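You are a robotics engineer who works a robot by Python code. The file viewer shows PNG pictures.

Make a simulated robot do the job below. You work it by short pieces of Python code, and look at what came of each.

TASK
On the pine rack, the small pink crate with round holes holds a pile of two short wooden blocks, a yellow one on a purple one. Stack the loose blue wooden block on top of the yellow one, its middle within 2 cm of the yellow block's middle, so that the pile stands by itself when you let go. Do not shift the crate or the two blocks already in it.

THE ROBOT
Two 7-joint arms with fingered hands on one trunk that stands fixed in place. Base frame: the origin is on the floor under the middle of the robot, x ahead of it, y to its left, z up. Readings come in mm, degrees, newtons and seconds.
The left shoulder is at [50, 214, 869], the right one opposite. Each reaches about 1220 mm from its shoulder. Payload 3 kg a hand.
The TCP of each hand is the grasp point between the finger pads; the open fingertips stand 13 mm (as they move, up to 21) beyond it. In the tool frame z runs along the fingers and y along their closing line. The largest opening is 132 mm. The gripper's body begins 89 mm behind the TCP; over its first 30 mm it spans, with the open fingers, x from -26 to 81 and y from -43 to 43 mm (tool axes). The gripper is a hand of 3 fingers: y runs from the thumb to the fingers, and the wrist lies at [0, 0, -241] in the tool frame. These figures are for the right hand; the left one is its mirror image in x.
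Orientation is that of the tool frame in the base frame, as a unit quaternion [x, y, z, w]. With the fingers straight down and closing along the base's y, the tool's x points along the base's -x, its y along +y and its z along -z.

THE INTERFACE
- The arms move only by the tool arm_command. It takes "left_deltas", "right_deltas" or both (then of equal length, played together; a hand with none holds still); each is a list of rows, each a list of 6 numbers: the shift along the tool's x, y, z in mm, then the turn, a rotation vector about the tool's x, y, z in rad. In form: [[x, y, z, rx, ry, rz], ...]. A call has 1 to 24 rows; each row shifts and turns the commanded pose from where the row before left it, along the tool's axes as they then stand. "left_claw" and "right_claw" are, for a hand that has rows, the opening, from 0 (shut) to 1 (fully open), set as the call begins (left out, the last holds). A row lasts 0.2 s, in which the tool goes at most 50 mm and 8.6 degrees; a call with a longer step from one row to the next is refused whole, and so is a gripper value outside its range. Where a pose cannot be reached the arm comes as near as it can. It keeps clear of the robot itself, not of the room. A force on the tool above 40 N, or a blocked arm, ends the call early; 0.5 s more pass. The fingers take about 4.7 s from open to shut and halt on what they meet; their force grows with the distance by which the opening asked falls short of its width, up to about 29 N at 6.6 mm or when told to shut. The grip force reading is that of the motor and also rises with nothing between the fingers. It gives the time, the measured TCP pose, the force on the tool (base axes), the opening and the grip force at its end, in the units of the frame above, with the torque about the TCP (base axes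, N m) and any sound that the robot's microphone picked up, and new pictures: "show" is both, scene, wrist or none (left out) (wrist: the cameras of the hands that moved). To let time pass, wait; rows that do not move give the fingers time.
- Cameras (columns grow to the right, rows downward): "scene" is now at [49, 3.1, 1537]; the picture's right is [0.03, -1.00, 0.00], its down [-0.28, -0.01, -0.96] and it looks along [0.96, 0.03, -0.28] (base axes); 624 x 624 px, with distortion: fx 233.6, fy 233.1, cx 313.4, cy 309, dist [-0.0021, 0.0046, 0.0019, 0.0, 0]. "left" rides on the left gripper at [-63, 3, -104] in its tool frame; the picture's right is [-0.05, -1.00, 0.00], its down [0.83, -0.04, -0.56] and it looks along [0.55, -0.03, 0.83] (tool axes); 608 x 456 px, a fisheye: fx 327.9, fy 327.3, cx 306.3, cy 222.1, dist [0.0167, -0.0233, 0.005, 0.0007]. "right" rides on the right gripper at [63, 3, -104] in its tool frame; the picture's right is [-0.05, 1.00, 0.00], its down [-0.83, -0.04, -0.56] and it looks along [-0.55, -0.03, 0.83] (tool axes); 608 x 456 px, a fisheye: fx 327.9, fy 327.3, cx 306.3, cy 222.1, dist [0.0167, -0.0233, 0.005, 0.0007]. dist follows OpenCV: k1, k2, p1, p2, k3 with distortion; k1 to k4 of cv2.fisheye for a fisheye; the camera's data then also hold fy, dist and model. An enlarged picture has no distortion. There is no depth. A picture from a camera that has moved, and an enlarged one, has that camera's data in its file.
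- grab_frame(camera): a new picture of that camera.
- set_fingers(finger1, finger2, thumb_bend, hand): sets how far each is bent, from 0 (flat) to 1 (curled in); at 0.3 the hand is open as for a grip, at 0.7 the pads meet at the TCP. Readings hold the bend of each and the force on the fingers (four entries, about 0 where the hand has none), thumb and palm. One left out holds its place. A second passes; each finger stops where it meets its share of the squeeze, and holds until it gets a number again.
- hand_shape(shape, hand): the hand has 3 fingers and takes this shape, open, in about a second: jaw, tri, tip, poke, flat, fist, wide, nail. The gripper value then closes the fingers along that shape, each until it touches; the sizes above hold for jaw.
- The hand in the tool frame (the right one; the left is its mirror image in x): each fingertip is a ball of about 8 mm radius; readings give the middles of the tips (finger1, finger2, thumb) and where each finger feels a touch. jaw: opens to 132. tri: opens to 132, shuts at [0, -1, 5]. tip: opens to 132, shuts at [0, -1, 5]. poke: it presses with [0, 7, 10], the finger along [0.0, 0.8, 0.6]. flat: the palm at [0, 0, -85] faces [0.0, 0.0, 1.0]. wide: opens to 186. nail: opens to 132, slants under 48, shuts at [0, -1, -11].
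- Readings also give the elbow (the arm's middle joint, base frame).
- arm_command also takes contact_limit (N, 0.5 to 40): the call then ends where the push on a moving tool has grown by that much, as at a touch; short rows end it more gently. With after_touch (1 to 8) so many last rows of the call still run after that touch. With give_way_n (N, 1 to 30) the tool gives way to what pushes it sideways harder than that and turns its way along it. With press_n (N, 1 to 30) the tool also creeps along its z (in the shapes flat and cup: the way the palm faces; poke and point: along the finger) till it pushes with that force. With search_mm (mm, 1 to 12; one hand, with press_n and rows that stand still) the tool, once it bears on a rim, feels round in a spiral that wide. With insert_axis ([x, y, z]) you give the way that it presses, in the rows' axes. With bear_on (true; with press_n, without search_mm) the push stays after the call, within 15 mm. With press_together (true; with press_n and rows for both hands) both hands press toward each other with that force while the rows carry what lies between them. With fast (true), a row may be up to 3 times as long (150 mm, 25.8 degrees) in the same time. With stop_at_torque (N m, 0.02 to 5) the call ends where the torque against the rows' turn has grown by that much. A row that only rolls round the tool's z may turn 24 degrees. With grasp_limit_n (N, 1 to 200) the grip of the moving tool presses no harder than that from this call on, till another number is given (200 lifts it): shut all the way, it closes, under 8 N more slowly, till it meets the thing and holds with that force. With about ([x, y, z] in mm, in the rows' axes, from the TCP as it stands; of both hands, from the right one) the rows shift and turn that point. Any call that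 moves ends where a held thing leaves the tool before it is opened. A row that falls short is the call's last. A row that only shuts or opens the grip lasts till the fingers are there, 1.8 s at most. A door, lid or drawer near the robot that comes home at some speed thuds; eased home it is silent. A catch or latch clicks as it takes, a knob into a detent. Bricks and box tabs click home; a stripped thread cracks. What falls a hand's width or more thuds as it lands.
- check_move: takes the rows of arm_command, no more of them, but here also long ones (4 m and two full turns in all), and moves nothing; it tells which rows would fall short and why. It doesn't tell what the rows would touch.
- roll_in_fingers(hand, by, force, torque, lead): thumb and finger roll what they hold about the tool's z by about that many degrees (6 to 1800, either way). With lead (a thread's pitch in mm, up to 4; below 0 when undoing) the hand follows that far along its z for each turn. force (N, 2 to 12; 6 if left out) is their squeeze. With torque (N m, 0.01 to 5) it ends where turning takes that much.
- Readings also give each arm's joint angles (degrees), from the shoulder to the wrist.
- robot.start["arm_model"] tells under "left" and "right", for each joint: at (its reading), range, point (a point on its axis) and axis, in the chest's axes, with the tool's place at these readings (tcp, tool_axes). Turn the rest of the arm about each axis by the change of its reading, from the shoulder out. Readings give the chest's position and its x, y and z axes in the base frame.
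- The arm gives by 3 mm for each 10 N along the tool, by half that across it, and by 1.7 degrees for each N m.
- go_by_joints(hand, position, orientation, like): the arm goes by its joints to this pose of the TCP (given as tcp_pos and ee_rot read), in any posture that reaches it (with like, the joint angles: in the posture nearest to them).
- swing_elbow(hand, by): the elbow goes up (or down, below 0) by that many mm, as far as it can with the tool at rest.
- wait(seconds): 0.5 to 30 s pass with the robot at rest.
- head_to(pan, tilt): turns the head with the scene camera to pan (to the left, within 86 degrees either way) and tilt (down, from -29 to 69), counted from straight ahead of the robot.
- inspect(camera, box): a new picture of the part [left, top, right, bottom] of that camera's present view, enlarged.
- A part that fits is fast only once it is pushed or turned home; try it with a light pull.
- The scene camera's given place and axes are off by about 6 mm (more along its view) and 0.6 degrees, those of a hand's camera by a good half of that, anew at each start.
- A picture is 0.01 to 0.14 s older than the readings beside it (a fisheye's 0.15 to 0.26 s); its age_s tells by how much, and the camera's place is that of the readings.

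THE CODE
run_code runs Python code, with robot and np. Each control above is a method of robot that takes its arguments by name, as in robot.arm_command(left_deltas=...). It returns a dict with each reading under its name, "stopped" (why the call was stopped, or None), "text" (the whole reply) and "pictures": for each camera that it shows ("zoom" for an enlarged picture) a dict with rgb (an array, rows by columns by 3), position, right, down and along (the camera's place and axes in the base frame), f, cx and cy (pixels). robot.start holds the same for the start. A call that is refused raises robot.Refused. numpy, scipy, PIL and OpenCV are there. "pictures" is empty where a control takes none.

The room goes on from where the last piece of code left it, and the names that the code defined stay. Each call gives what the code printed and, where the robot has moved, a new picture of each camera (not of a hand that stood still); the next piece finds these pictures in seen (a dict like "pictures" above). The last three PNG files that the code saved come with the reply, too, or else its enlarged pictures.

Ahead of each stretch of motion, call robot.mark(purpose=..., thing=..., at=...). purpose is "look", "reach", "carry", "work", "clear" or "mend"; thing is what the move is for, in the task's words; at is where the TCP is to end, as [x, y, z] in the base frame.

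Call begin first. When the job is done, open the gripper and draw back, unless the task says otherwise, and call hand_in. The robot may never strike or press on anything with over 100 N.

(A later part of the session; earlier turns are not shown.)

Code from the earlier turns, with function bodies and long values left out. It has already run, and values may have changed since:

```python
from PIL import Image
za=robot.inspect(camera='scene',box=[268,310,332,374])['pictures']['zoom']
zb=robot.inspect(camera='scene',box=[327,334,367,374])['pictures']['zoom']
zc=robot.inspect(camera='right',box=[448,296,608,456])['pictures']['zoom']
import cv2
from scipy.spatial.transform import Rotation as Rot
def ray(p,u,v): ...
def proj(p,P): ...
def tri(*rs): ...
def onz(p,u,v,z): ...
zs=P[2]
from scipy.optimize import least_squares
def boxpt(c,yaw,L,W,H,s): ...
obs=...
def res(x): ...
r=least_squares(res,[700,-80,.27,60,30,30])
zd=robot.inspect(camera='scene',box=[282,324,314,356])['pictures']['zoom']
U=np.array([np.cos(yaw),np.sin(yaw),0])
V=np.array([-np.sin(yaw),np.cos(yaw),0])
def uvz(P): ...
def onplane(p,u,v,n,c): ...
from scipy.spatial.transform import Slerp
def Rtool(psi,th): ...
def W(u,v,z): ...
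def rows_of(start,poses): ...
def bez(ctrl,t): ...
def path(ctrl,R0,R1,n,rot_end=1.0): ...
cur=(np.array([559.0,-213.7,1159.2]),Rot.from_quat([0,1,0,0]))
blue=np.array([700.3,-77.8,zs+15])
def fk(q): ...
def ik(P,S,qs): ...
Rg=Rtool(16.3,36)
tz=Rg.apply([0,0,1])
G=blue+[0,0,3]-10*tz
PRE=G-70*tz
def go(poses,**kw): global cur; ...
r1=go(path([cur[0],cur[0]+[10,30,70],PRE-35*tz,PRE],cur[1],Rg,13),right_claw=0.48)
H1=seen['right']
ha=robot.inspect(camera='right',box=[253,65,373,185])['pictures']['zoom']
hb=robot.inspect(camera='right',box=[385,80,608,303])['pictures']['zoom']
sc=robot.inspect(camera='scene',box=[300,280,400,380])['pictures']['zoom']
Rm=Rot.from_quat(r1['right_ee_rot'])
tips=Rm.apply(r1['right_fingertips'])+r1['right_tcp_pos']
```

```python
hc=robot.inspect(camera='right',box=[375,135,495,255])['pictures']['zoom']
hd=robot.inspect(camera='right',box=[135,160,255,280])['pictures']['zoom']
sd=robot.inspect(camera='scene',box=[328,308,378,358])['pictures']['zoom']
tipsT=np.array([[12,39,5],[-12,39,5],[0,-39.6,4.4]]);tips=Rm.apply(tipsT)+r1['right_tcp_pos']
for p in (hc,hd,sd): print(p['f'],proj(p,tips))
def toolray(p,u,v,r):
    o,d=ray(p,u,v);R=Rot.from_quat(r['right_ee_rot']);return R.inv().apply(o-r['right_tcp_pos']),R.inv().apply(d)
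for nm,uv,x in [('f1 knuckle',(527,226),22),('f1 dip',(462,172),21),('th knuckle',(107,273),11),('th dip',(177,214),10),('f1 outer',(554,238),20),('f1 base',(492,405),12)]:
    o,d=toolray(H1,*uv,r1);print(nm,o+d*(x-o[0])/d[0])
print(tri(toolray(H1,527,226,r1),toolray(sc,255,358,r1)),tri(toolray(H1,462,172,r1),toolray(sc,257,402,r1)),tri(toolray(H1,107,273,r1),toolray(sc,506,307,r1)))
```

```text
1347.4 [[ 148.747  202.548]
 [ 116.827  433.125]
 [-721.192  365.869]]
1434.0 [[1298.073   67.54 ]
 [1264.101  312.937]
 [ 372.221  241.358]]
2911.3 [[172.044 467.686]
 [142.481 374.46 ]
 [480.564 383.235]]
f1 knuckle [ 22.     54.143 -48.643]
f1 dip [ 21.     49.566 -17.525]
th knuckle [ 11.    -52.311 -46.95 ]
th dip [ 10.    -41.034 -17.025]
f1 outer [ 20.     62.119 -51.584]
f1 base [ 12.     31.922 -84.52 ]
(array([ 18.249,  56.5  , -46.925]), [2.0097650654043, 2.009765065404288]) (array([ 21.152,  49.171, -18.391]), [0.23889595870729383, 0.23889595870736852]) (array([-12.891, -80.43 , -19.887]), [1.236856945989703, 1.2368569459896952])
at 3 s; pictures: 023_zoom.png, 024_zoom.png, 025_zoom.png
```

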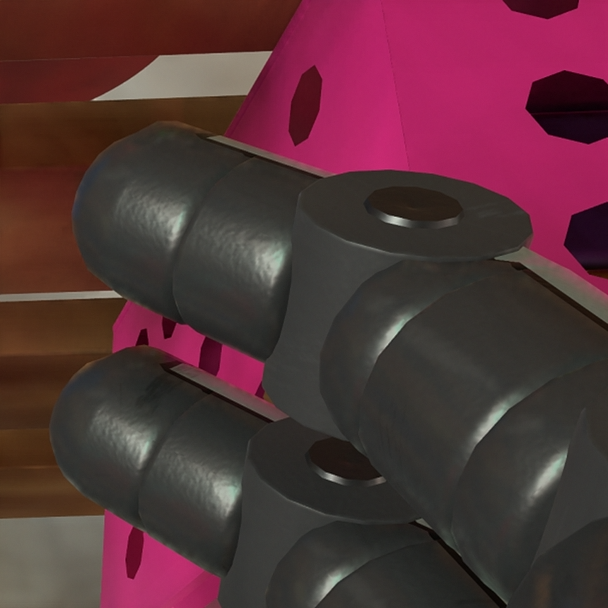

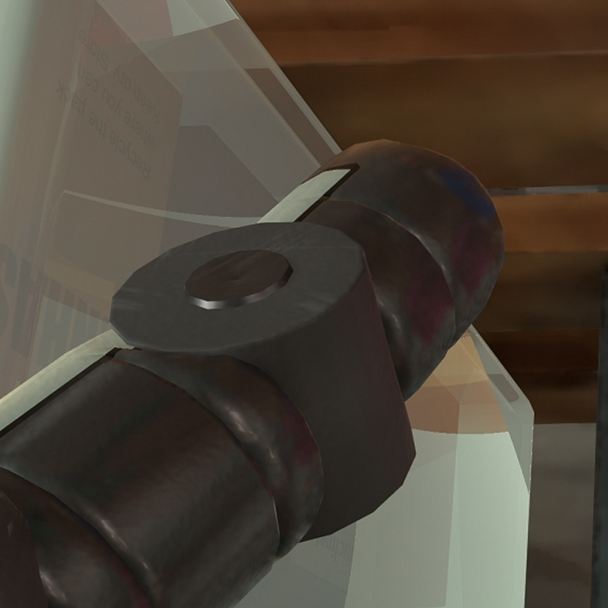

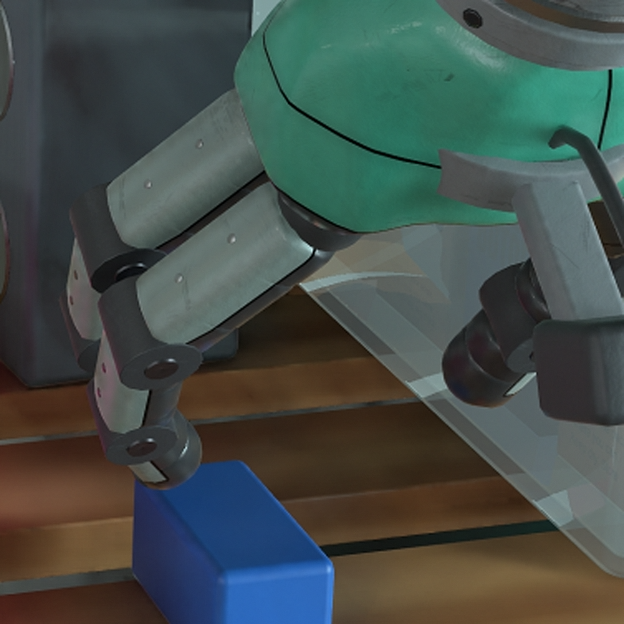

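```python
def sil(p,kind,n=50,keep=None):
    im=cv2.GaussianBlur(p['rgb'],(5,5),0).astype(int);R_,G_,B_=im[...,0],im[...,1],im[...,2]
    if kind=='blue': m=(B_-R_>18)&(B_-G_>15)
    else: m=(G_>0.55*R_)&(B_<0.35*G_)&(R_>40)
    m=cv2.morphologyEx(m.astype(np.uint8),cv2.MORPH_OPEN,np.ones((5,5),np.uint8))
    cs,_=cv2.findContours(m,cv2.RETR_EXTERNAL,cv2.CHAIN_APPROX_NONE);c=max(cs,key=cv2.contourArea)[:,0].astype(float)
    if keep: c=c[keep(c)]
    return c[np.linspace(0,len(c)-1,n).astype(int)]
def corr(p,e):
    B=np.stack([p['right'],p['down'],p['along']],1);B2=B@Rot.from_rotvec(np.radians(e[3:])).as_matrix()
    q={k:v for k,v in p.items() if k!='rgb'};q.update(position=p['position']+B@e[:3],right=B2[:,0],down=B2[:,1],along=B2[:,2]);return q
SG=np.array([[a,b,c] for a in(-1,1) for b in(-1,1) for c in(-1,1)],float)
def silres(p,pts,c,R,dims,rad):
    C=R.apply(SG*(np.array(dims)/2-rad))+c;uv=proj(p,C)
    idx=cv2.convexHull(uv.astype(np.float32),returnPoints=False)[:,0]
    o=p['position'];d=p['along']+np.outer((pts[:,0]-p['cx'])/p['f'],p['right'])+np.outer((pts[:,1]-p['cy'])/p['f'],p['down']);d/=np.linalg.norm(d,axis=1)[:,None]
    best=np.full(len(pts),1e9)
    for i,j in zip(idx,np.roll(idx,-1)):
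        a=C[i]-o;b=C[j]-o;ap=a-(d@a)[:,None]*d;bp=b-(d@b)[:,None]*d;e=bp-ap
        t=np.clip(-(ap*e).sum(1)/(e*e).sum(1),0,1);best=np.minimum(best,np.linalg.norm(ap+t[:,None]*e,axis=1))
    hull=uv[idx].astype(np.float32);sg=np.array([-1 if cv2.pointPolygonTest(hull,(float(a),float(b)),False)>0 else 1 for a,b in pts])
    return best*sg-rad
sb_s=sil(zb,'blue');sb_h=sil(ha,'blue')
sy_s=np.array([(195,185),(196,230),(199,280),(202,315),(205,173),(240,169),(290,165),(330,163),(340,170),(355,198),(372,232),(388,264),(391,280),(390,298)],float)
hs=[(227,372),(306,364),(385,356),(461,348),(234,433),(308,425),(382,417),(453,409),(240,492),(309,484),(377,476),(445,468),(502,511),(180,549)]
hh=[(434,306),(360,309),(287,312),(213,314),(393,257),(327,259),(262,262),(196,264),(357,213),(298,215),(240,217),(181,219),(118,186),(385,178)]
h0={11:(507,150),10:(572,143),12:(396,114)}
P0=np.array([tri(ray(za,*a),ray(hb,*b))[0] for a,b in zip(hs,hh)])
def Rz(a): return Rot.from_rotvec([0,0,np.radians(a)])
def ba(x):
    es,eh=x[:6],x[6:12];bc,by,dims,rad=x[12:15],x[15],x[16:19],x[19];yc=np.r_[x[20:22],bc[2]+dims[2]+x[22]];yy=x[23];P=x[24:66].reshape(-1,3)
    o=[es/np.array([4,4,7,.4,.4,.4]),eh/np.array([2.2,2.2,3.5,.25,.25,.25]),[(x[22]-2.5)/1.0]]
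    o+=[(proj(corr(za,es),P)-hs).ravel()/2,(proj(corr(hb,eh),P)-hh).ravel()/2.5]
    o+=[(proj(corr(zc,eh),P[list(h0)])-list(h0.values())).ravel()/8]
    o+=[silres(corr(zb,es),sb_s,bc,Rz(by),dims,rad)/.5,silres(corr(ha,eh),sb_h,bc,Rz(by),dims,rad)/.5,silres(corr(zd,es),sy_s,yc,Rz(yy),dims,rad)/.5]
    o+=[(proj(corr(sd,es),tips[[0,2]])-[(166,452),(482,368)]).ravel()/5,(proj(corr(hc,eh),tips[:2])-[(172,214),(140,432)]).ravel()/12,(proj(corr(hd,eh),tips[2])-[(402,234)]).ravel()/10]
    o+=[(P[12:14,2]-(bc[2]-dims[2]/2))/.7]+[(P[i:i+4,2]-P[i:i+4,2].mean())/.4 for i in (0,4,8)]
    return np.concatenate(o)
x0=np.r_[np.zeros(12),blue,16.3,60,30,30,2.5,737,78,2.5,16,P0.ravel()]
B=least_squares(ba,x0,loss='soft_l1');x=B.x
print(B.cost,len(B.fun));print('es',x[:6],'eh',x[6:12]);print('blue',x[12:20],uvz(x[12:15]));print('yellow',x[20:24],x[14]+x[18]+x[22]);print(x[24:].reshape(-1,3)[12:])
es,eh=x[:6],x[6:12]
for nm,a,b in [('rim FL',(120,311),(578,366)),('rim BR',(432,88),(17,481))]:
    P,e=tri(ray(corr(za,es),*a),ray(corr(hb,eh),*b));print(nm,P,uvz(P),e)
for uv in [(564,262),(545,284)]: print(uvz(onz(corr(za,es),*uv,P[2])))
print(uvz(x[60:63]))
print(np.sqrt(np.diag(np.linalg.inv(B.jac.T@B.jac)))[:24])
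```

```text
6.5472587161969305 213
es [ 1.167  3.477  7.704 -0.066 -0.01  -0.072] eh [-2.003  0.152 -1.66   0.086 -0.218 -0.108]
blue [ 696.551  -77.511 1203.381   15.238   59.39    29.602   29.657    2.904] [ 651.41  -258.565 1203.381]
yellow [730.442  75.532   2.624  15.414] 1235.661627014871
[[ 666.873    3.268 1188.566]
 [ 641.209   96.85  1188.897]]
rim FL [ 627.147  108.67  1269.928] [ 633.595  -60.668 1269.928] [0.3808169092504468, 0.380816909250868]
rim BR [ 812.751   29.67  1272.223] [ 791.774 -185.845 1272.223] [0.4358988133345398, 0.4358988133346644]
[ 633.866 -187.808 1272.223]
[ 620.148 -178.212 1272.223]
[ 644.1   -172.817 1188.566]
[3.077 3.041 6.749 0.255 0.253 0.201 0.851 0.805 1.31  0.236 0.288 0.178 2.621 0.783 1.789 0.344 1.113 0.476 0.615 0.59  4.933 2.603 0.994 0.612]
at 3 s; pictures: none, as the robot has not moved
```

```python
blue=x[12:15].copy();dims=x[16:19].copy();rad=x[19]
yel=np.array([x[20],x[21],x[14]+x[18]+x[22]])
Rg=Rtool(15.3,36);tz=Rg.apply([0,0,1])
G=blue+[0,0,3]-4.7*tz
robot.mark(purpose='reach',thing='blue wooden block',at=[float(a) for a in G])
def line(P,R1,n):
    sl=Slerp([0,1],Rot.concatenate([cur[1],R1]));return [(cur[0]+(P-cur[0])*i/n,sl(i/n)) for i in range(1,n+1)]
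r2=go(line(G,Rg,10),right_claw=0.38,contact_limit=4)
```

```text
stopped None cmd [ 693.886  -78.24  1210.183] [-0.127  0.943  0.041  0.306]
  right_tcp_pos [692.6, -78.0, 1208.9]
  right_ee_rot [-0.126, 0.943, 0.041, 0.305]
  right_contact_force [0.2, 0.0, 0.1]
  right_wrist_torque [-0.01, 0.0, -0.01]
  right_gripper_width 48.7
  right_gripper_force 0.0
  right_shape jaw
  right_bend [0.55, 0.55, 0.55]
  right_finger forces [0.0, 0.1, 0.0, 0.1, 0.0, 0.0]
  right_fingertips [[12.7, 33.2, 6.2], [-11.9, 32.6, 6.2], [0.0, -34.3, 3.9]]
  right_joint angles [-10.5, 4.5, -0.1, 18.5, 3.5, 18.9, -95.8]
  right_elbow [285.3, -170.7, 1466.8]
  right joints allow a turn about the tool's z of [290.0, -90.0]
at 6 s; pictures: scene, right
```

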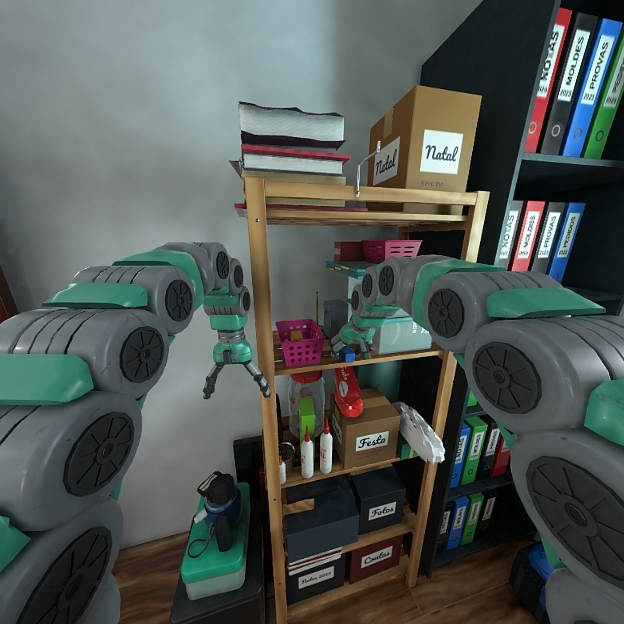

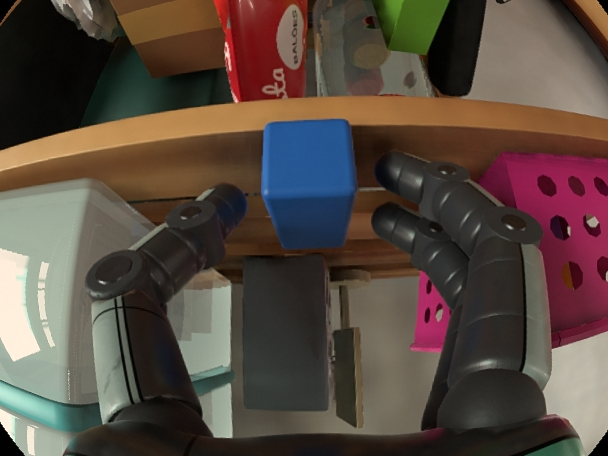

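```python
he=robot.inspect(camera='right',box=[230,105,390,265])['pictures']['zoom']
def fitblock(p,pts,c0,R0,full=False):
    q=corr(p,eh)
    if full: f=lambda x:np.r_[silres(q,pts,x[:3],Rot.from_rotvec(np.radians(x[3:]))*R0,dims,rad)/.3,x[3:]/10];x0=np.r_[c0,0,0,0]
    else: f=lambda x:silres(q,pts,x[:3],Rz(x[3])*R0,dims,rad)/.3;x0=np.r_[c0,0]
    s=least_squares(f,x0,loss='cauchy');return s.x,s.cost
fb,c=fitblock(he,sil(he,'blue'),blue,Rz(15.3));print(fb,c)
assert np.linalg.norm(fb[:3]-blue)<4
robot.mark(purpose='reach',thing='blue wooden block',at=[float(a) for a in G])
r3=go([cur],right_claw=0.0,grasp_limit_n=12)
hf=robot.inspect(camera='right',box=[200,75,420,295])['pictures']['zoom']
se=robot.inspect(camera='scene',box=[315,320,375,380])['pictures']['zoom']
```

```text
[ 695.93   -78.874 1201.187   -0.196] 23.099085128237636
stopped None cmd [ 693.886  -78.24  1210.183] [-0.127  0.943  0.041  0.306]
  right_tcp_pos [692.7, -78.0, 1209.1]
  right_ee_rot [-0.127, 0.943, 0.04, 0.305]
  right_contact_force [-0.2, -0.5, 0.5]
  right_mean force [-0.05, 0.0, 0.12]
  right_wrist_torque [-0.02, 0.03, -0.02]
  right_gripper_width 26.4
  right_gripper_force 11.9
  right_shape jaw
  right_bend [0.62, 0.62, 0.62]
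  right_finger forces [5.1, 5.2, 0.1, 0.1, 10.0, 0.0]
  right_fingertips [[11.9, 21.0, 4.9], [-12.3, 20.6, 5.7], [0.6, -21.0, 3.7]]
  right_touch [[12.3, 14.7, 4.8], [-12.7, 15.2, 5.5], [-0.2, -15.4, 3.7]]
  right_joint angles [-10.5, 4.5, -0.1, 18.5, 3.5, 18.9, -95.8]
  right_elbow [285.3, -170.7, 1466.8]
  right joints allow a turn about the tool's z of [290.0, -90.0]
at 8 s; pictures: scene, right, 028_zoom.png, 030_zoom.png, 031_zoom.png
```

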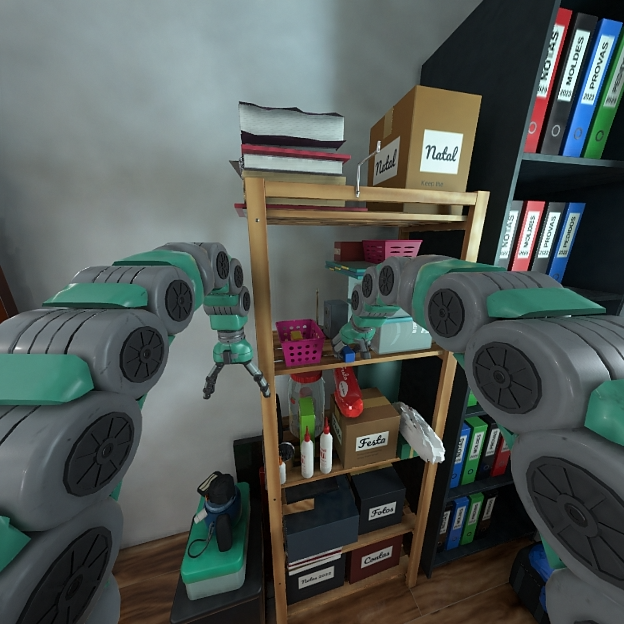

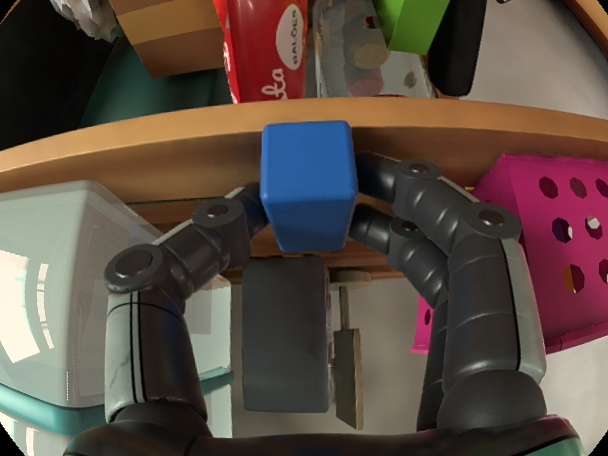

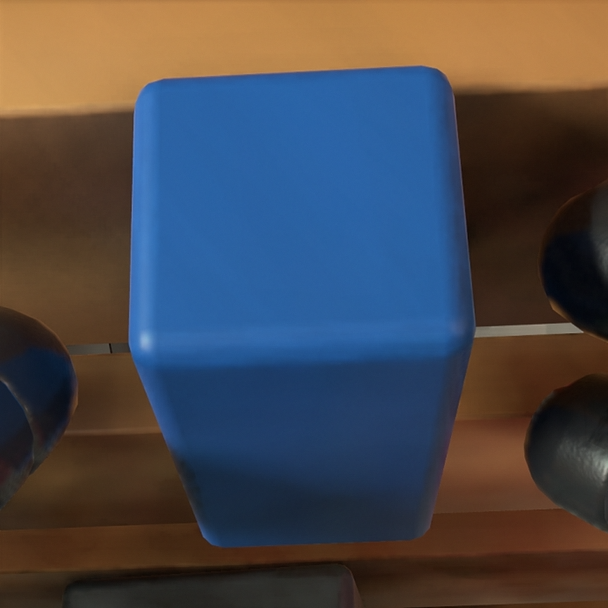

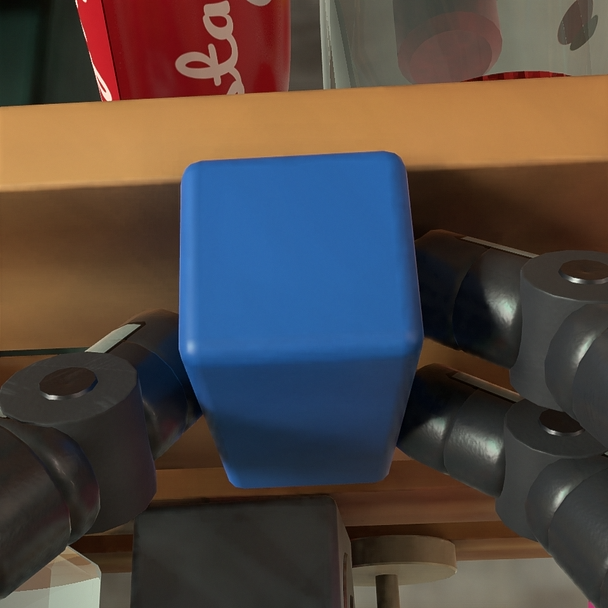

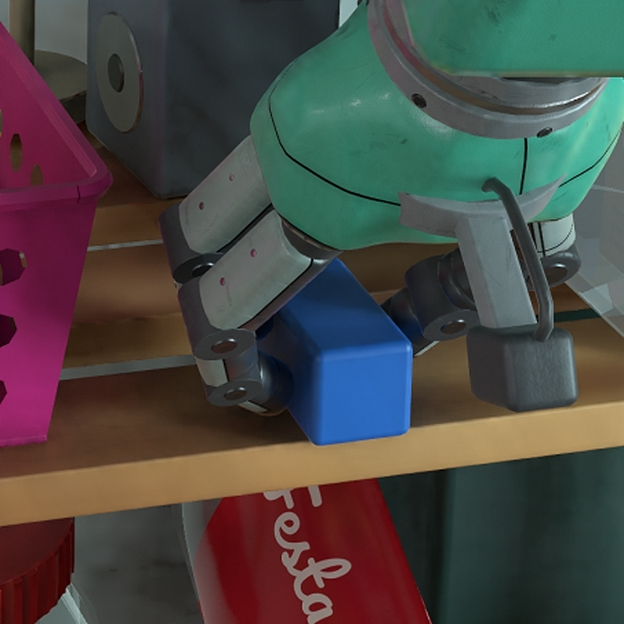

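```python
from scipy.interpolate import BSpline
def bpath(ctrl,R0,R1,n,k=2):
    ctrl=np.array(ctrl);m=len(ctrl);kn=np.r_[[0]*k,np.linspace(0,1,m-k+1),[1]*k]
    c=BSpline(kn,ctrl,k)(np.linspace(0,1,600));L=np.r_[0,np.cumsum(np.linalg.norm(np.diff(c,axis=0),axis=1))]
    sl=Slerp([0,1],Rot.concatenate([R0,R1]));out=[]
    for i in range(1,n+1):
        t=i/n;s=0.3*t+0.7*t*t*(3-2*t)
        out.append((np.array([np.interp(s*L[-1],L,c[:,j]) for j in range(3)]),sl(min(1,s))))
    return out
PL=G+(yel+[0,0,dims[2]]-blue)
OV=np.r_[PL[:2],1315.]
g=uvz(G);o_=uvz(OV)
ps=bpath([G,W(g[0]-2,g[1]-3,1270),W(g[0],g[1]-3,1321),W(g[0]+35,g[1]+75,1321),OV],Rg,Rg,16)
print(np.array([uvz(p) for p,_ in ps]),PL)
ck=robot.check_move(right_deltas=rows_of(cur,ps))['text'];print(ck)
assert 'every row is in reach' in ck
robot.mark(purpose='carry',thing='blue wooden block',at=[float(a) for a in PL])
r4=go(ps)
hg=robot.inspect(camera='right',box=[170,10,450,290])['pictures']['zoom']
hh_=robot.inspect(camera='right',box=[245,15,375,145])['pictures']['zoom']
sf=robot.inspect(camera='scene',box=[255,280,345,370])['pictures']['zoom']
```

```text
[[ 648.424 -258.905 1217.056]
 [ 648.107 -259.411 1227.638]
 [ 647.754 -260.028 1241.402]
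 [ 647.445 -260.685 1257.821]
 [ 647.316 -261.276 1276.368]
 [ 647.695 -261.549 1296.509]
 [ 652.424 -252.549 1314.126]
 [ 661.074 -233.817 1320.375]
 [ 670.074 -214.051 1320.933]
 [ 679.471 -195.046 1320.384]
 [ 688.872 -177.247 1319.491]
 [ 697.823 -161.025 1318.436]
 [ 705.931 -146.771 1317.354]
 [ 712.839 -134.886 1316.36 ]
 [ 718.209 -125.785 1315.548]
 [ 721.722 -119.889 1315.   ]] [ 727.777   74.803 1272.121]
every row is in reach
right fingertips at the last pose, as now bent (base frame): [[715.0, 93.0, 1304.0], [734.0, 99.0, 1318.0], [735.0, 55.0, 1311.0]]
stopped None cmd [ 727.777   74.803 1315.   ] [-0.127  0.943  0.041  0.306]
  right_tcp_pos [726.9, 73.9, 1314.8]
  right_ee_rot [-0.127, 0.943, 0.041, 0.305]
  right_contact_force [0.3, -0.5, -0.2]
  right_wrist_torque [0.03, 0.03, -0.01]
  right_gripper_width 26.4
  right_gripper_force 12.4
  right_shape jaw
  right_bend [0.62, 0.62, 0.62]
  right_finger forces [5.1, 5.0, 0.0, 0.0, 10.3, 0.1]
  right_fingertips [[11.9, 21.0, 4.9], [-12.3, 20.6, 5.7], [0.6, -21.0, 3.7]]
  right_touch [[12.5, 15.5, 5.3], [-12.7, 14.1, 4.8], [0.1, -15.3, 3.8]]
  right_joint angles [-13.8, 12.3, -5.6, 3.2, 4.2, 31.4, -80.2]
  right_elbow [359.9, -68.8, 1437.4]
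  right joints allow a turn about the tool's z of [250.0, -100.0]
at 12 s; pictures: scene, right, 035_zoom.png, 036_zoom.png, 037_zoom.png
```

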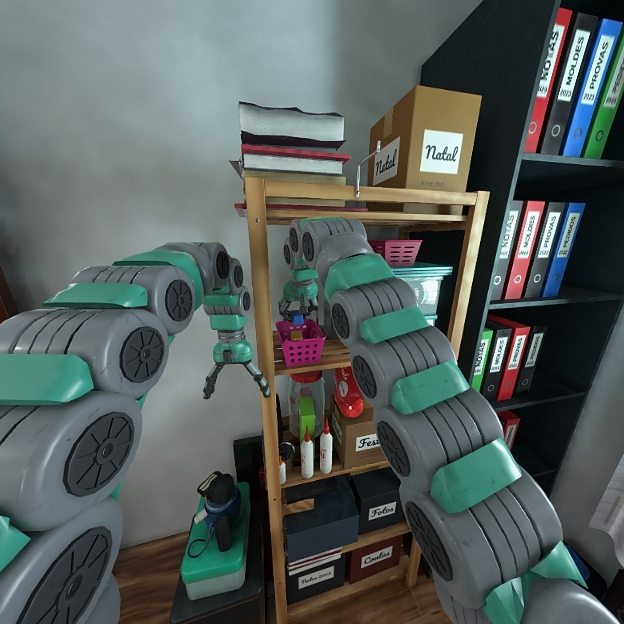

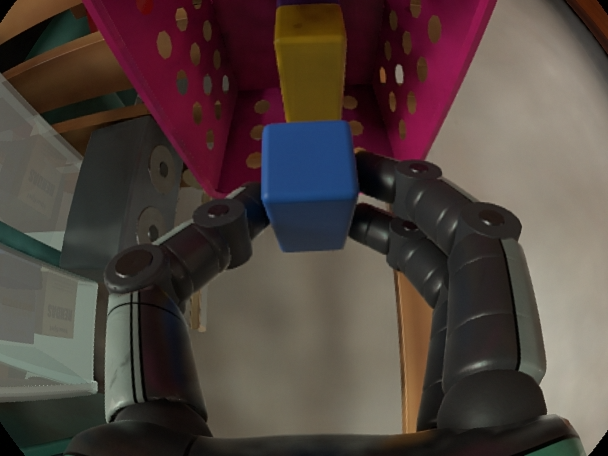

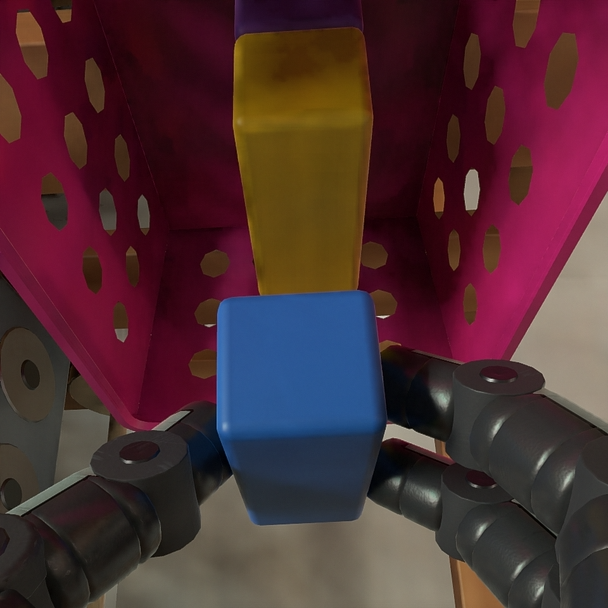

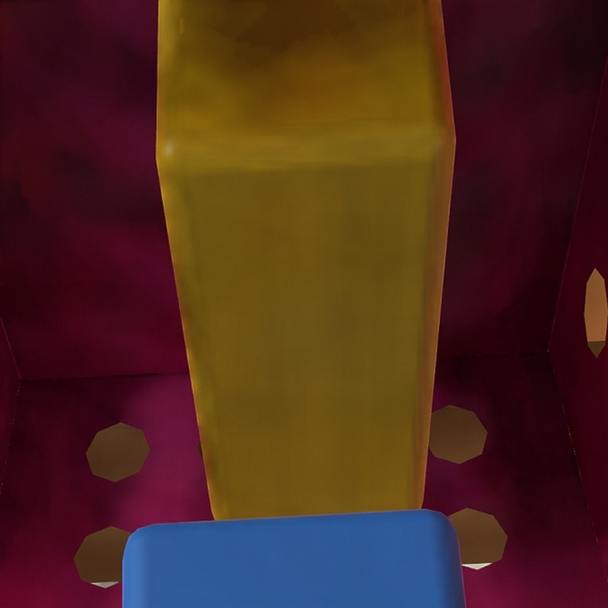

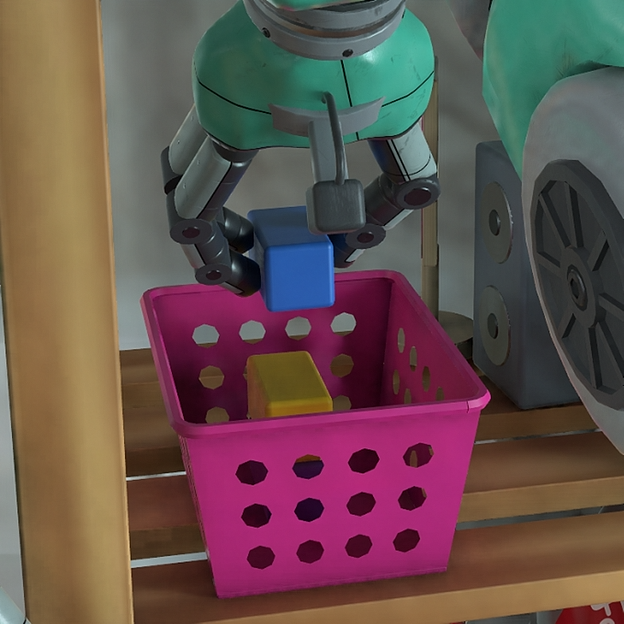

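```python
fbl,c=fitblock(hg,sil(hg,'blue'),OV+(blue-G),Rz(15.3),full=True);print('blue',fbl,uvz(fbl[:3]),c)
fbl2,c=fitblock(hg,sil(hg,'blue'),OV+(blue-G),Rz(15.3));print('blue',fbl2,uvz(fbl2[:3]),c)
py=sil(hg,'yellow',keep=lambda c:c[:,1]<282)
fy,c=fitblock(hg,py,yel,Rz(15.3));print('yellow',fy,uvz(fy[:3]),c)
s=least_squares(lambda x:np.r_[silres(corr(hg,eh),py,x[:3],Rz(x[3]),dims,rad)/.4,silres(corr(zd,es),sy_s,x[:3],Rz(x[3]),dims,rad)/1.5],np.r_[yel,15.3],loss='cauchy');print('joint',s.x,uvz(s.x[:3]),s.cost)
print('rim')
for uv in [(606,175),(500,350),(606,212),(510,362),(0,205),(130,410),(0,250),(115,418)]: print(uv,uvz(onz(corr(hg,eh),*uv,1273.5)))
for uv in [(152,297),(186,420),(141,297),(175,425),(392,278),(476,395)]: print(uv,uvz(onz(corr(sf,es),*uv,1273.5)))
# finger joints at the placing pose, opened to about 46 mm
for nm,t in [('f1 dip',[21,46,-17.5]),('f1 pip',[22,52,-48]),('th dip',[10,-39,-17]),('th pip',[11,-51,-47]),('cam',[81,0,-89])]: print(nm,uvz(PL+Rg.apply(t)))
for nm,uv,xx in [('f1 dip',(448,170),21),('f1 dip outer',(470,177),21),('f1 pip',(514,221),22)]:
    o,d=toolray(H1,*uv,r1);print(nm,o+d*(xx-o[0])/d[0])
```

```text
blue [ 729.448   75.363 1302.082   -2.574   13.22     1.15 ] [ 723.481 -119.79  1302.082] 32.81141064889068
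blue [ 730.296   74.671 1306.508   -0.682] [ 724.116 -120.681 1306.508] 48.85160168648189
yellow [ 729.687   77.602 1232.354    0.133] [ 724.302 -117.693 1232.354] 15.255447554571758
joint [ 729.247   77.458 1233.192   15.289] [ 723.839 -117.716 1233.192] 21.321039147348856
rim
(606, 175) [ 689.811  -61.028 1273.5  ]
(500, 350) [ 749.05   -63.431 1273.5  ]
(606, 212) [ 699.014  -56.776 1273.5  ]
(510, 362) [ 755.942  -58.486 1273.5  ]
(0, 205) [ 688.537 -176.147 1273.5  ]
(130, 410) [ 775.328 -178.768 1273.5  ]
(0, 250) [ 700.112 -182.434 1273.5  ]
(115, 418) [ 780.73  -185.743 1273.5  ]
(152, 297) [ 778.422  -64.344 1273.5  ]
(186, 420) [ 634.085  -64.897 1273.5  ]
(141, 297) [ 779.61   -59.313 1273.5  ]
(175, 425) [ 630.387  -60.288 1273.5  ]
(392, 278) [ 779.027 -180.337 1273.5  ]
(476, 395) [ 631.658 -180.815 1273.5  ]
f1 dip [ 694.446  -73.889 1273.935]
f1 pip [ 675.709  -67.889 1298.022]
th dip [ 703.639 -158.889 1279.996]
th pip [ 685.196 -170.889 1303.679]
cam [ 603.878 -119.889 1296.513]
f1 dip [ 21.     45.311 -16.065]
f1 dip outer [ 21.     50.788 -20.987]
f1 pip [ 22.     51.498 -46.306]
at 12 s; pictures: none, as the robot has not moved
```

```python
H4=seen['right']
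for nm,uv,xx in [('f1 dip',(420,167),21),('f1 dip outer',(442,172),21),('f1 pip',(491,215),22)]:
    o,d=toolray(corr(H4,eh),*uv,r4);print(nm,o+d*(xx-o[0])/d[0])
PL2=PL+1.3*V
zz=list(np.linspace(1315,1277,9)[1:])+[1275.2,1274,1273,1272,1271,1270,1269,1268]
ps=[(np.r_[(PL+(PL2-PL)*min(1,(i+1)/4))[:2],z],Rg) for i,z in enumerate(zz)]
robot.mark(purpose='carry',thing='blue wooden block',at=[float(a) for a in PL2])
r5=go(ps,contact_limit=1.5)
print(r5['text'][:400])
hi=robot.inspect(camera='right',box=[190,20,470,300])['pictures']['zoom']
sg=robot.inspect(camera='scene',box=[268,302,332,366])['pictures']['zoom']
```

```text
f1 dip [21.    36.963 -8.434]
f1 dip outer [ 21.     43.359 -12.46 ]
f1 pip [ 22.     47.153 -40.142]
stopped stopped in row 14 (right hand): the force on the tool changed by as much as was asked; the commanded pose now lies on the row's line, as far along as the tool got cmd [ 727.434   76.057 1268.   ] [-0.127  0.943  0.041  0.306]
  right_tcp_pos [724.7, 74.6, 1274.0]
  right_ee_rot [-0.127, 0.943, 0.042, 0.305]
  right_contact_force [1.0, 0.5, 1.3]
  right_wrist_torque [0.02, 0.01, 0.02]
  right_gripper_width 26.4
  right_gripper_force 12.0
  right_shape jaw
  right_bend [0.62, 0.62, 0.62]
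  right_finger forces [5.2, 5.1, 0.0, 0.0, 10.4, 0.1]
  right_fingertips [[11.9, 21.0, 4.9], [-12.3, 20.6, 5.7], [0.6, -21.0, 3.7]]
  right_touch [[11.9, 14.8, 5.1], [-12.3, 14.9, 5.2], [0.1, -15.1, 4.4]]
  right_joint angles [-14.2, 10.3, -6.0, 8.0, 5.4, 26.9, -80.8]
  right_elbow [340.6, -67.3, 1445.7]
  right joints allow a turn about the tool's z of [250.0, -90.0]
clock: 15.0
left_tcp_pos: [559.5, 213.4, 1158.8]
left_ee_rot: [0.0, 1.0, 0.0, 0.0]
left_contact_force: [0.5, 0.8, -0.5]
left_wrist_torque: [0.0, -0.03, 0.04]
left_gripper_width: 131.9
left_gripper_force: 0.0
left_shape: jaw
left_bend: [0.3, 0.3, 0.3]
left_finger forces: [0.0, 0.0, 0.1, 0.0, 0.0, 0.0]
left_fingertips: [[-12.1, 74.0, 4.6], [12.8, 74.1, 5.7], [0.1, -74.8, 4.4]]
left_joint angles: [0.
at 15 s; pictures: scene, right, 040_zoom.png, 041_zoom.png
```

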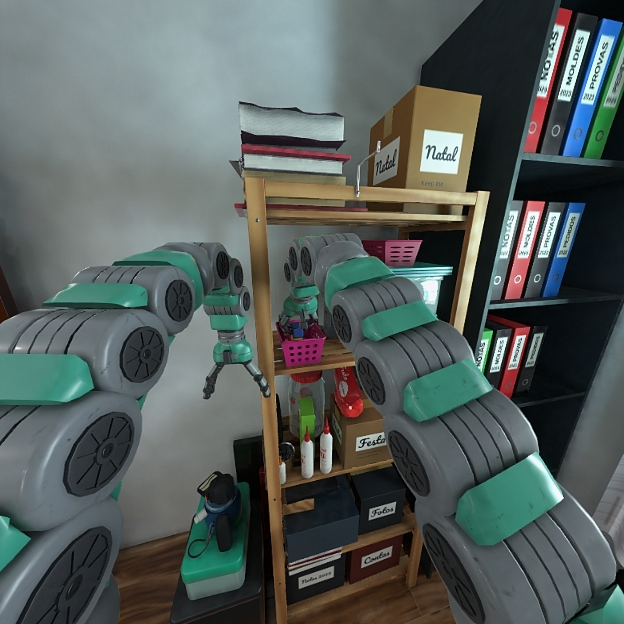

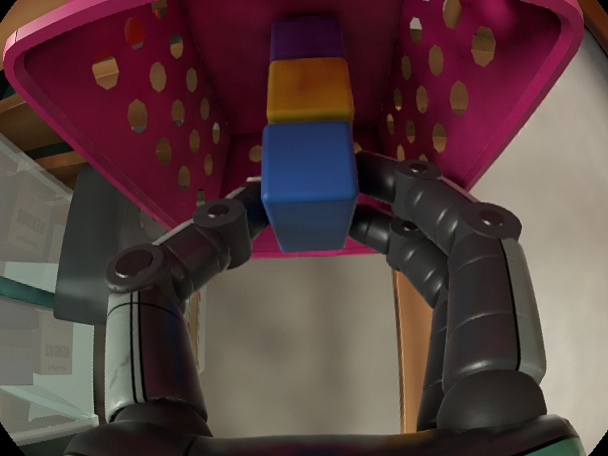

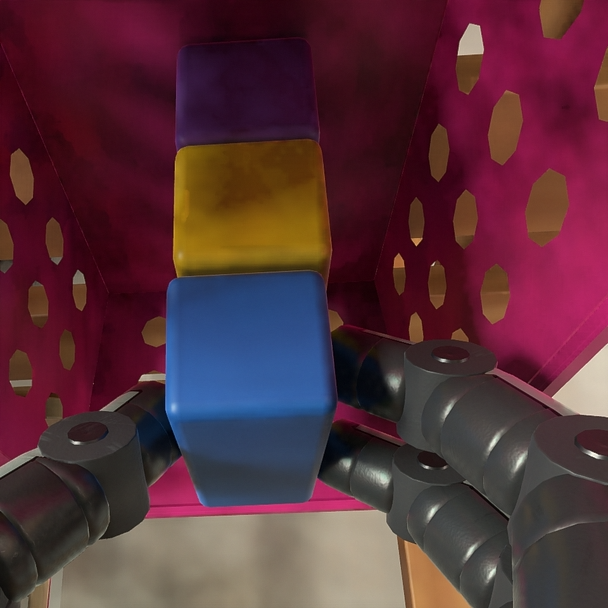

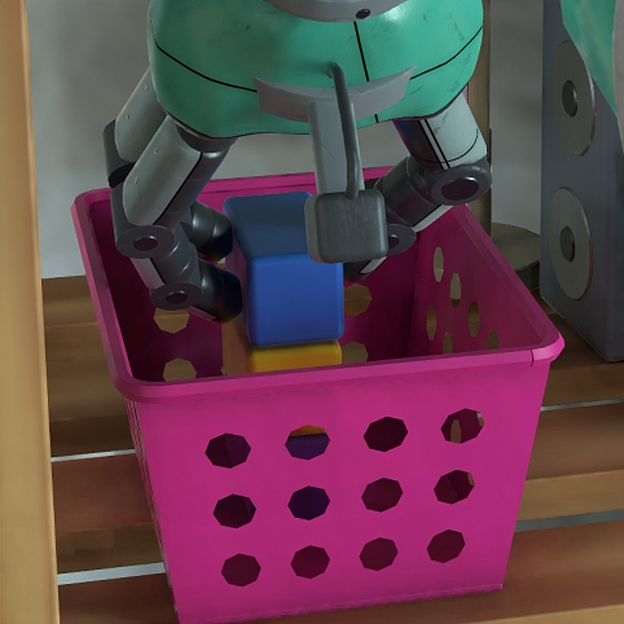

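```python
END=W(540,-165,1325)
robot.mark(purpose='clear',thing='blue wooden block',at=[float(a) for a in END])
r6=go([cur],right_claw=0.33)
hj=robot.inspect(camera='right',box=[190,20,470,300])['pictures']['zoom']
sh=robot.inspect(camera='scene',box=[268,302,332,366])['pictures']['zoom']
c_=uvz(cur[0])
ps=bpath([cur[0],W(c_[0]-3,c_[1],1305),W(c_[0]-25,c_[1],1326),W(620,c_[1]-8,1326),END],cur[1],Rg,13)
print(np.array([uvz(p) for p,_ in ps]))
print(robot.check_move(right_deltas=rows_of(cur,ps))['text'])
```

```text
stopped None cmd [ 724.7   74.6 1274. ] [-0.127  0.943  0.042  0.305]
  right_tcp_pos [724.7, 74.6, 1273.8]
  right_ee_rot [-0.127, 0.943, 0.041, 0.305]
  right_contact_force [0.3, -0.1, -0.1]
  right_mean force [0.21, -0.12, 0.02]
  right_wrist_torque [0.02, 0.01, 0.02]
  right_gripper_width 43.0
  right_gripper_force 0.0
  right_shape jaw
  right_bend [0.57, 0.57, 0.57]
  right_finger forces [0.1, 0.0, 0.0, 0.0, 0.0, 0.0]
  right_fingertips [[11.6, 29.0, 5.9], [-11.9, 29.3, 4.8], [-0.5, -29.6, 3.9]]
  right_joint angles [-14.2, 10.3, -6.0, 8.0, 5.4, 26.9, -80.8]
  right_elbow [340.6, -67.3, 1445.7]
  right joints allow a turn about the tool's z of [250.0, -90.0]
[[ 717.802 -119.273 1281.591]
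 [ 715.512 -119.273 1293.625]
 [ 709.913 -119.273 1308.593]
 [ 695.964 -119.621 1320.78 ]
 [ 675.509 -121.342 1325.172]
 [ 653.348 -123.715 1325.998]
 [ 631.166 -128.621 1325.912]
 [ 609.926 -135.45  1325.756]
 [ 590.238 -142.913 1325.573]
 [ 572.732 -150.196 1325.387]
 [ 558.067 -156.662 1325.22 ]
 [ 546.924 -161.761 1325.086]
 [ 540.    -165.    1325.   ]]
every row is in reach
right fingertips at the last pose, as now bent (base frame): [[552.0, 11.0, 1312.0], [571.0, 16.0, 1326.0], [576.0, -44.0, 1320.0]]
at 16 s; pictures: scene, right, 044_zoom.png, 045_zoom.png
```

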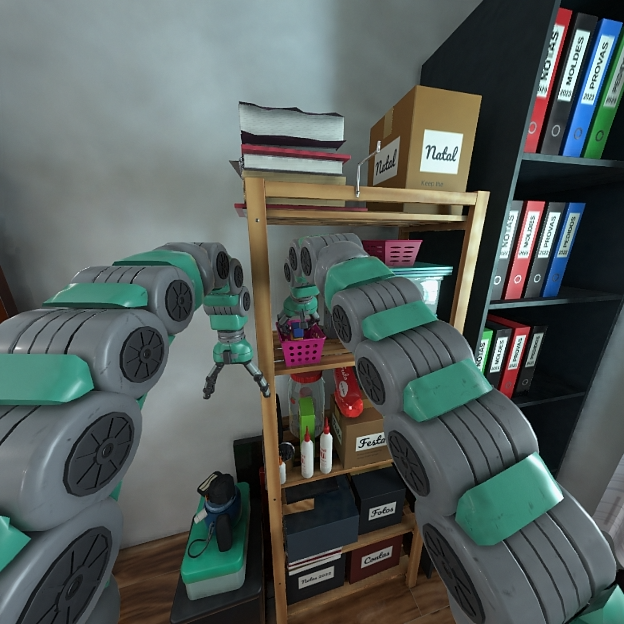

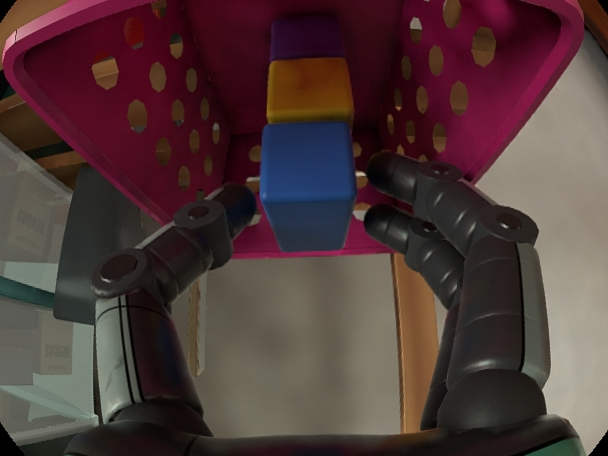

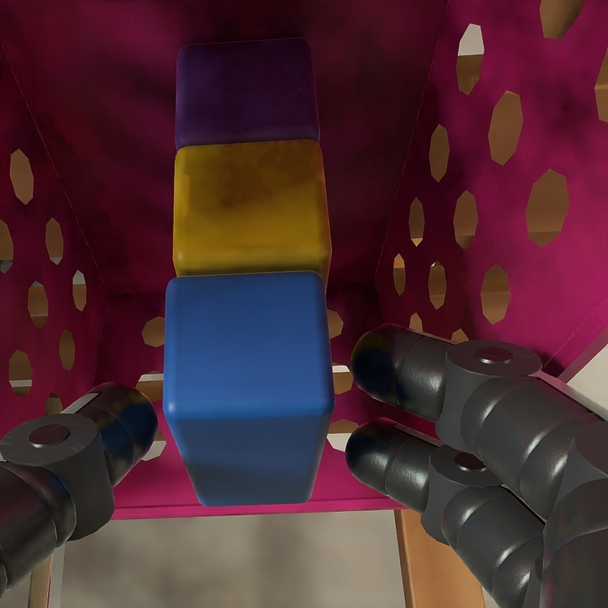

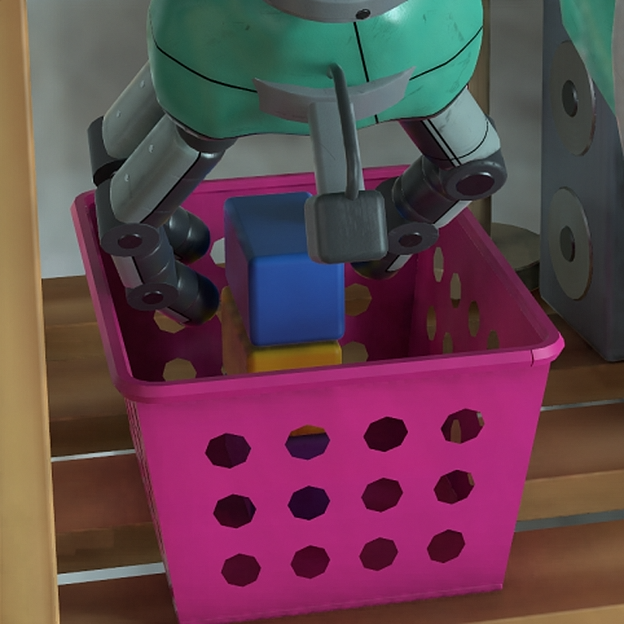

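```python
robot.mark(purpose='clear',thing='blue wooden block',at=[float(a) for a in END])
r7=go(ps)
si=robot.inspect(camera='scene',box=[268,310,332,374])['pictures']['zoom']
Image.fromarray(np.hstack([za['rgb'],si['rgb'],np.clip(2*np.abs(za['rgb'].astype(int)-si['rgb']),0,255).astype(np.uint8)])).save('cmp.png')
pb=np.array([(166,290),(165,340),(164,400),(178,450),(194,494),(210,506),(255,505),(300,503),(316,480),(327,440),(333,405),(330,340),(326,285),(310,271),(250,274),(185,277)],float)
fb,c=fitblock(hj,pb,yel+[0,0,30],Rz(15.3));print('blue',fb,uvz(fb[:3]),c)
pyy=np.array([(175,160),(174,200),(173,245),(190,145),(250,142),(308,139),(322,155),(326,200),(331,245)],float)
s=least_squares(lambda x:silres(corr(hj,eh),pyy,np.r_[x,fb[2]-dims[2]],Rz(15.3),dims,rad),yel[:2]);print('yellow',s.x,'offset',fb[:2]-s.x)
```

```text
stopped None cmd [ 564.4    -16.661 1325.   ] [-0.127  0.943  0.041  0.306]
  right_tcp_pos [565.0, -15.4, 1324.0]
  right_ee_rot [-0.127, 0.943, 0.041, 0.305]
  right_contact_force [-0.6, 0.5, 0.1]
  right_wrist_torque [-0.02, -0.01, 0.03]
  right_gripper_width 43.6
  right_gripper_force 0.0
  right_shape jaw
  right_bend [0.57, 0.57, 0.57]
  right_finger forces [0.0, 0.0, 0.0, 0.0, 0.1, 0.1]
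  right_fingertips [[12.3, 29.9, 4.7], [-11.9, 29.3, 4.8], [-0.2, -31.1, 4.4]]
  right_joint angles [-15.9, 0.5, -3.8, 16.9, 6.0, 25.0, -86.5]
  right_elbow [168.1, -142.4, 1510.5]
  right joints allow a turn about the tool's z of [280.0, -100.0]
blue [ 729.478   73.845 1267.421   -0.761] [ 723.109 -121.262 1267.421] 2.1999675958045986
yellow [726.57   74.919] offset [ 2.908 -1.074]
at 19 s; pictures: scene, right, cmp.png
```

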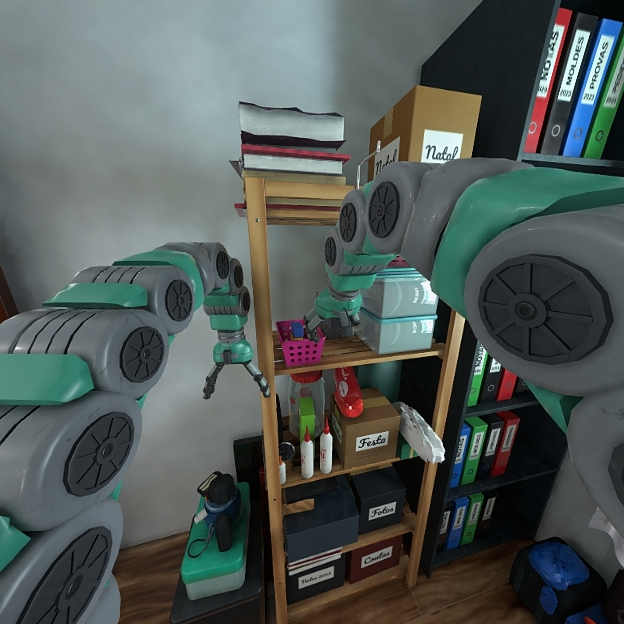

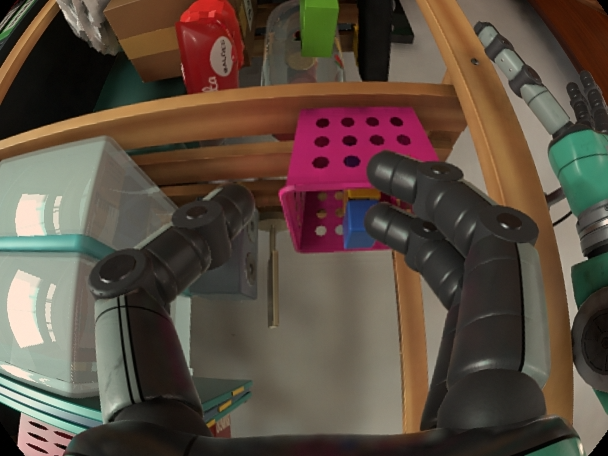

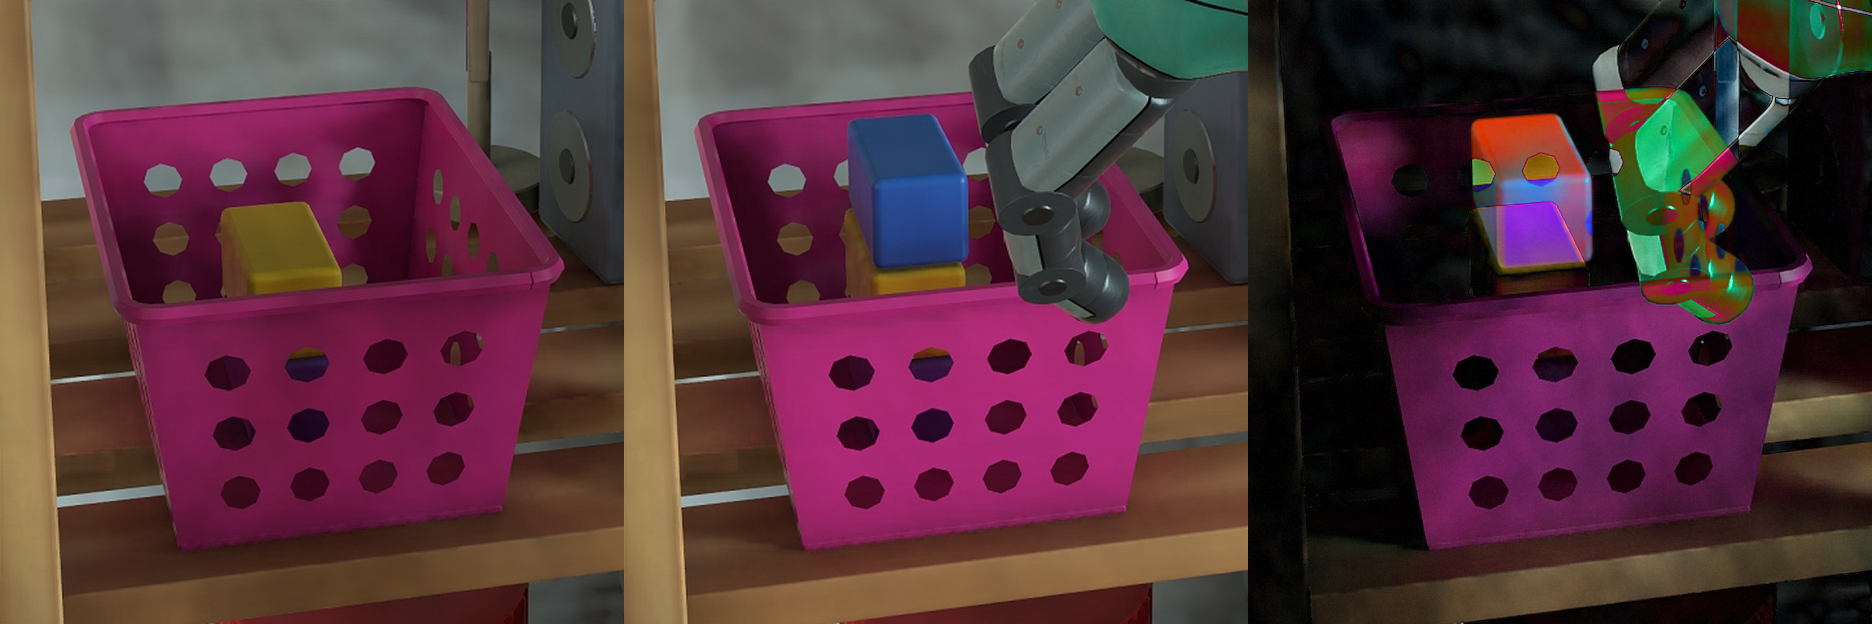

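Request:
hand_in()

```text
Handed in.
```

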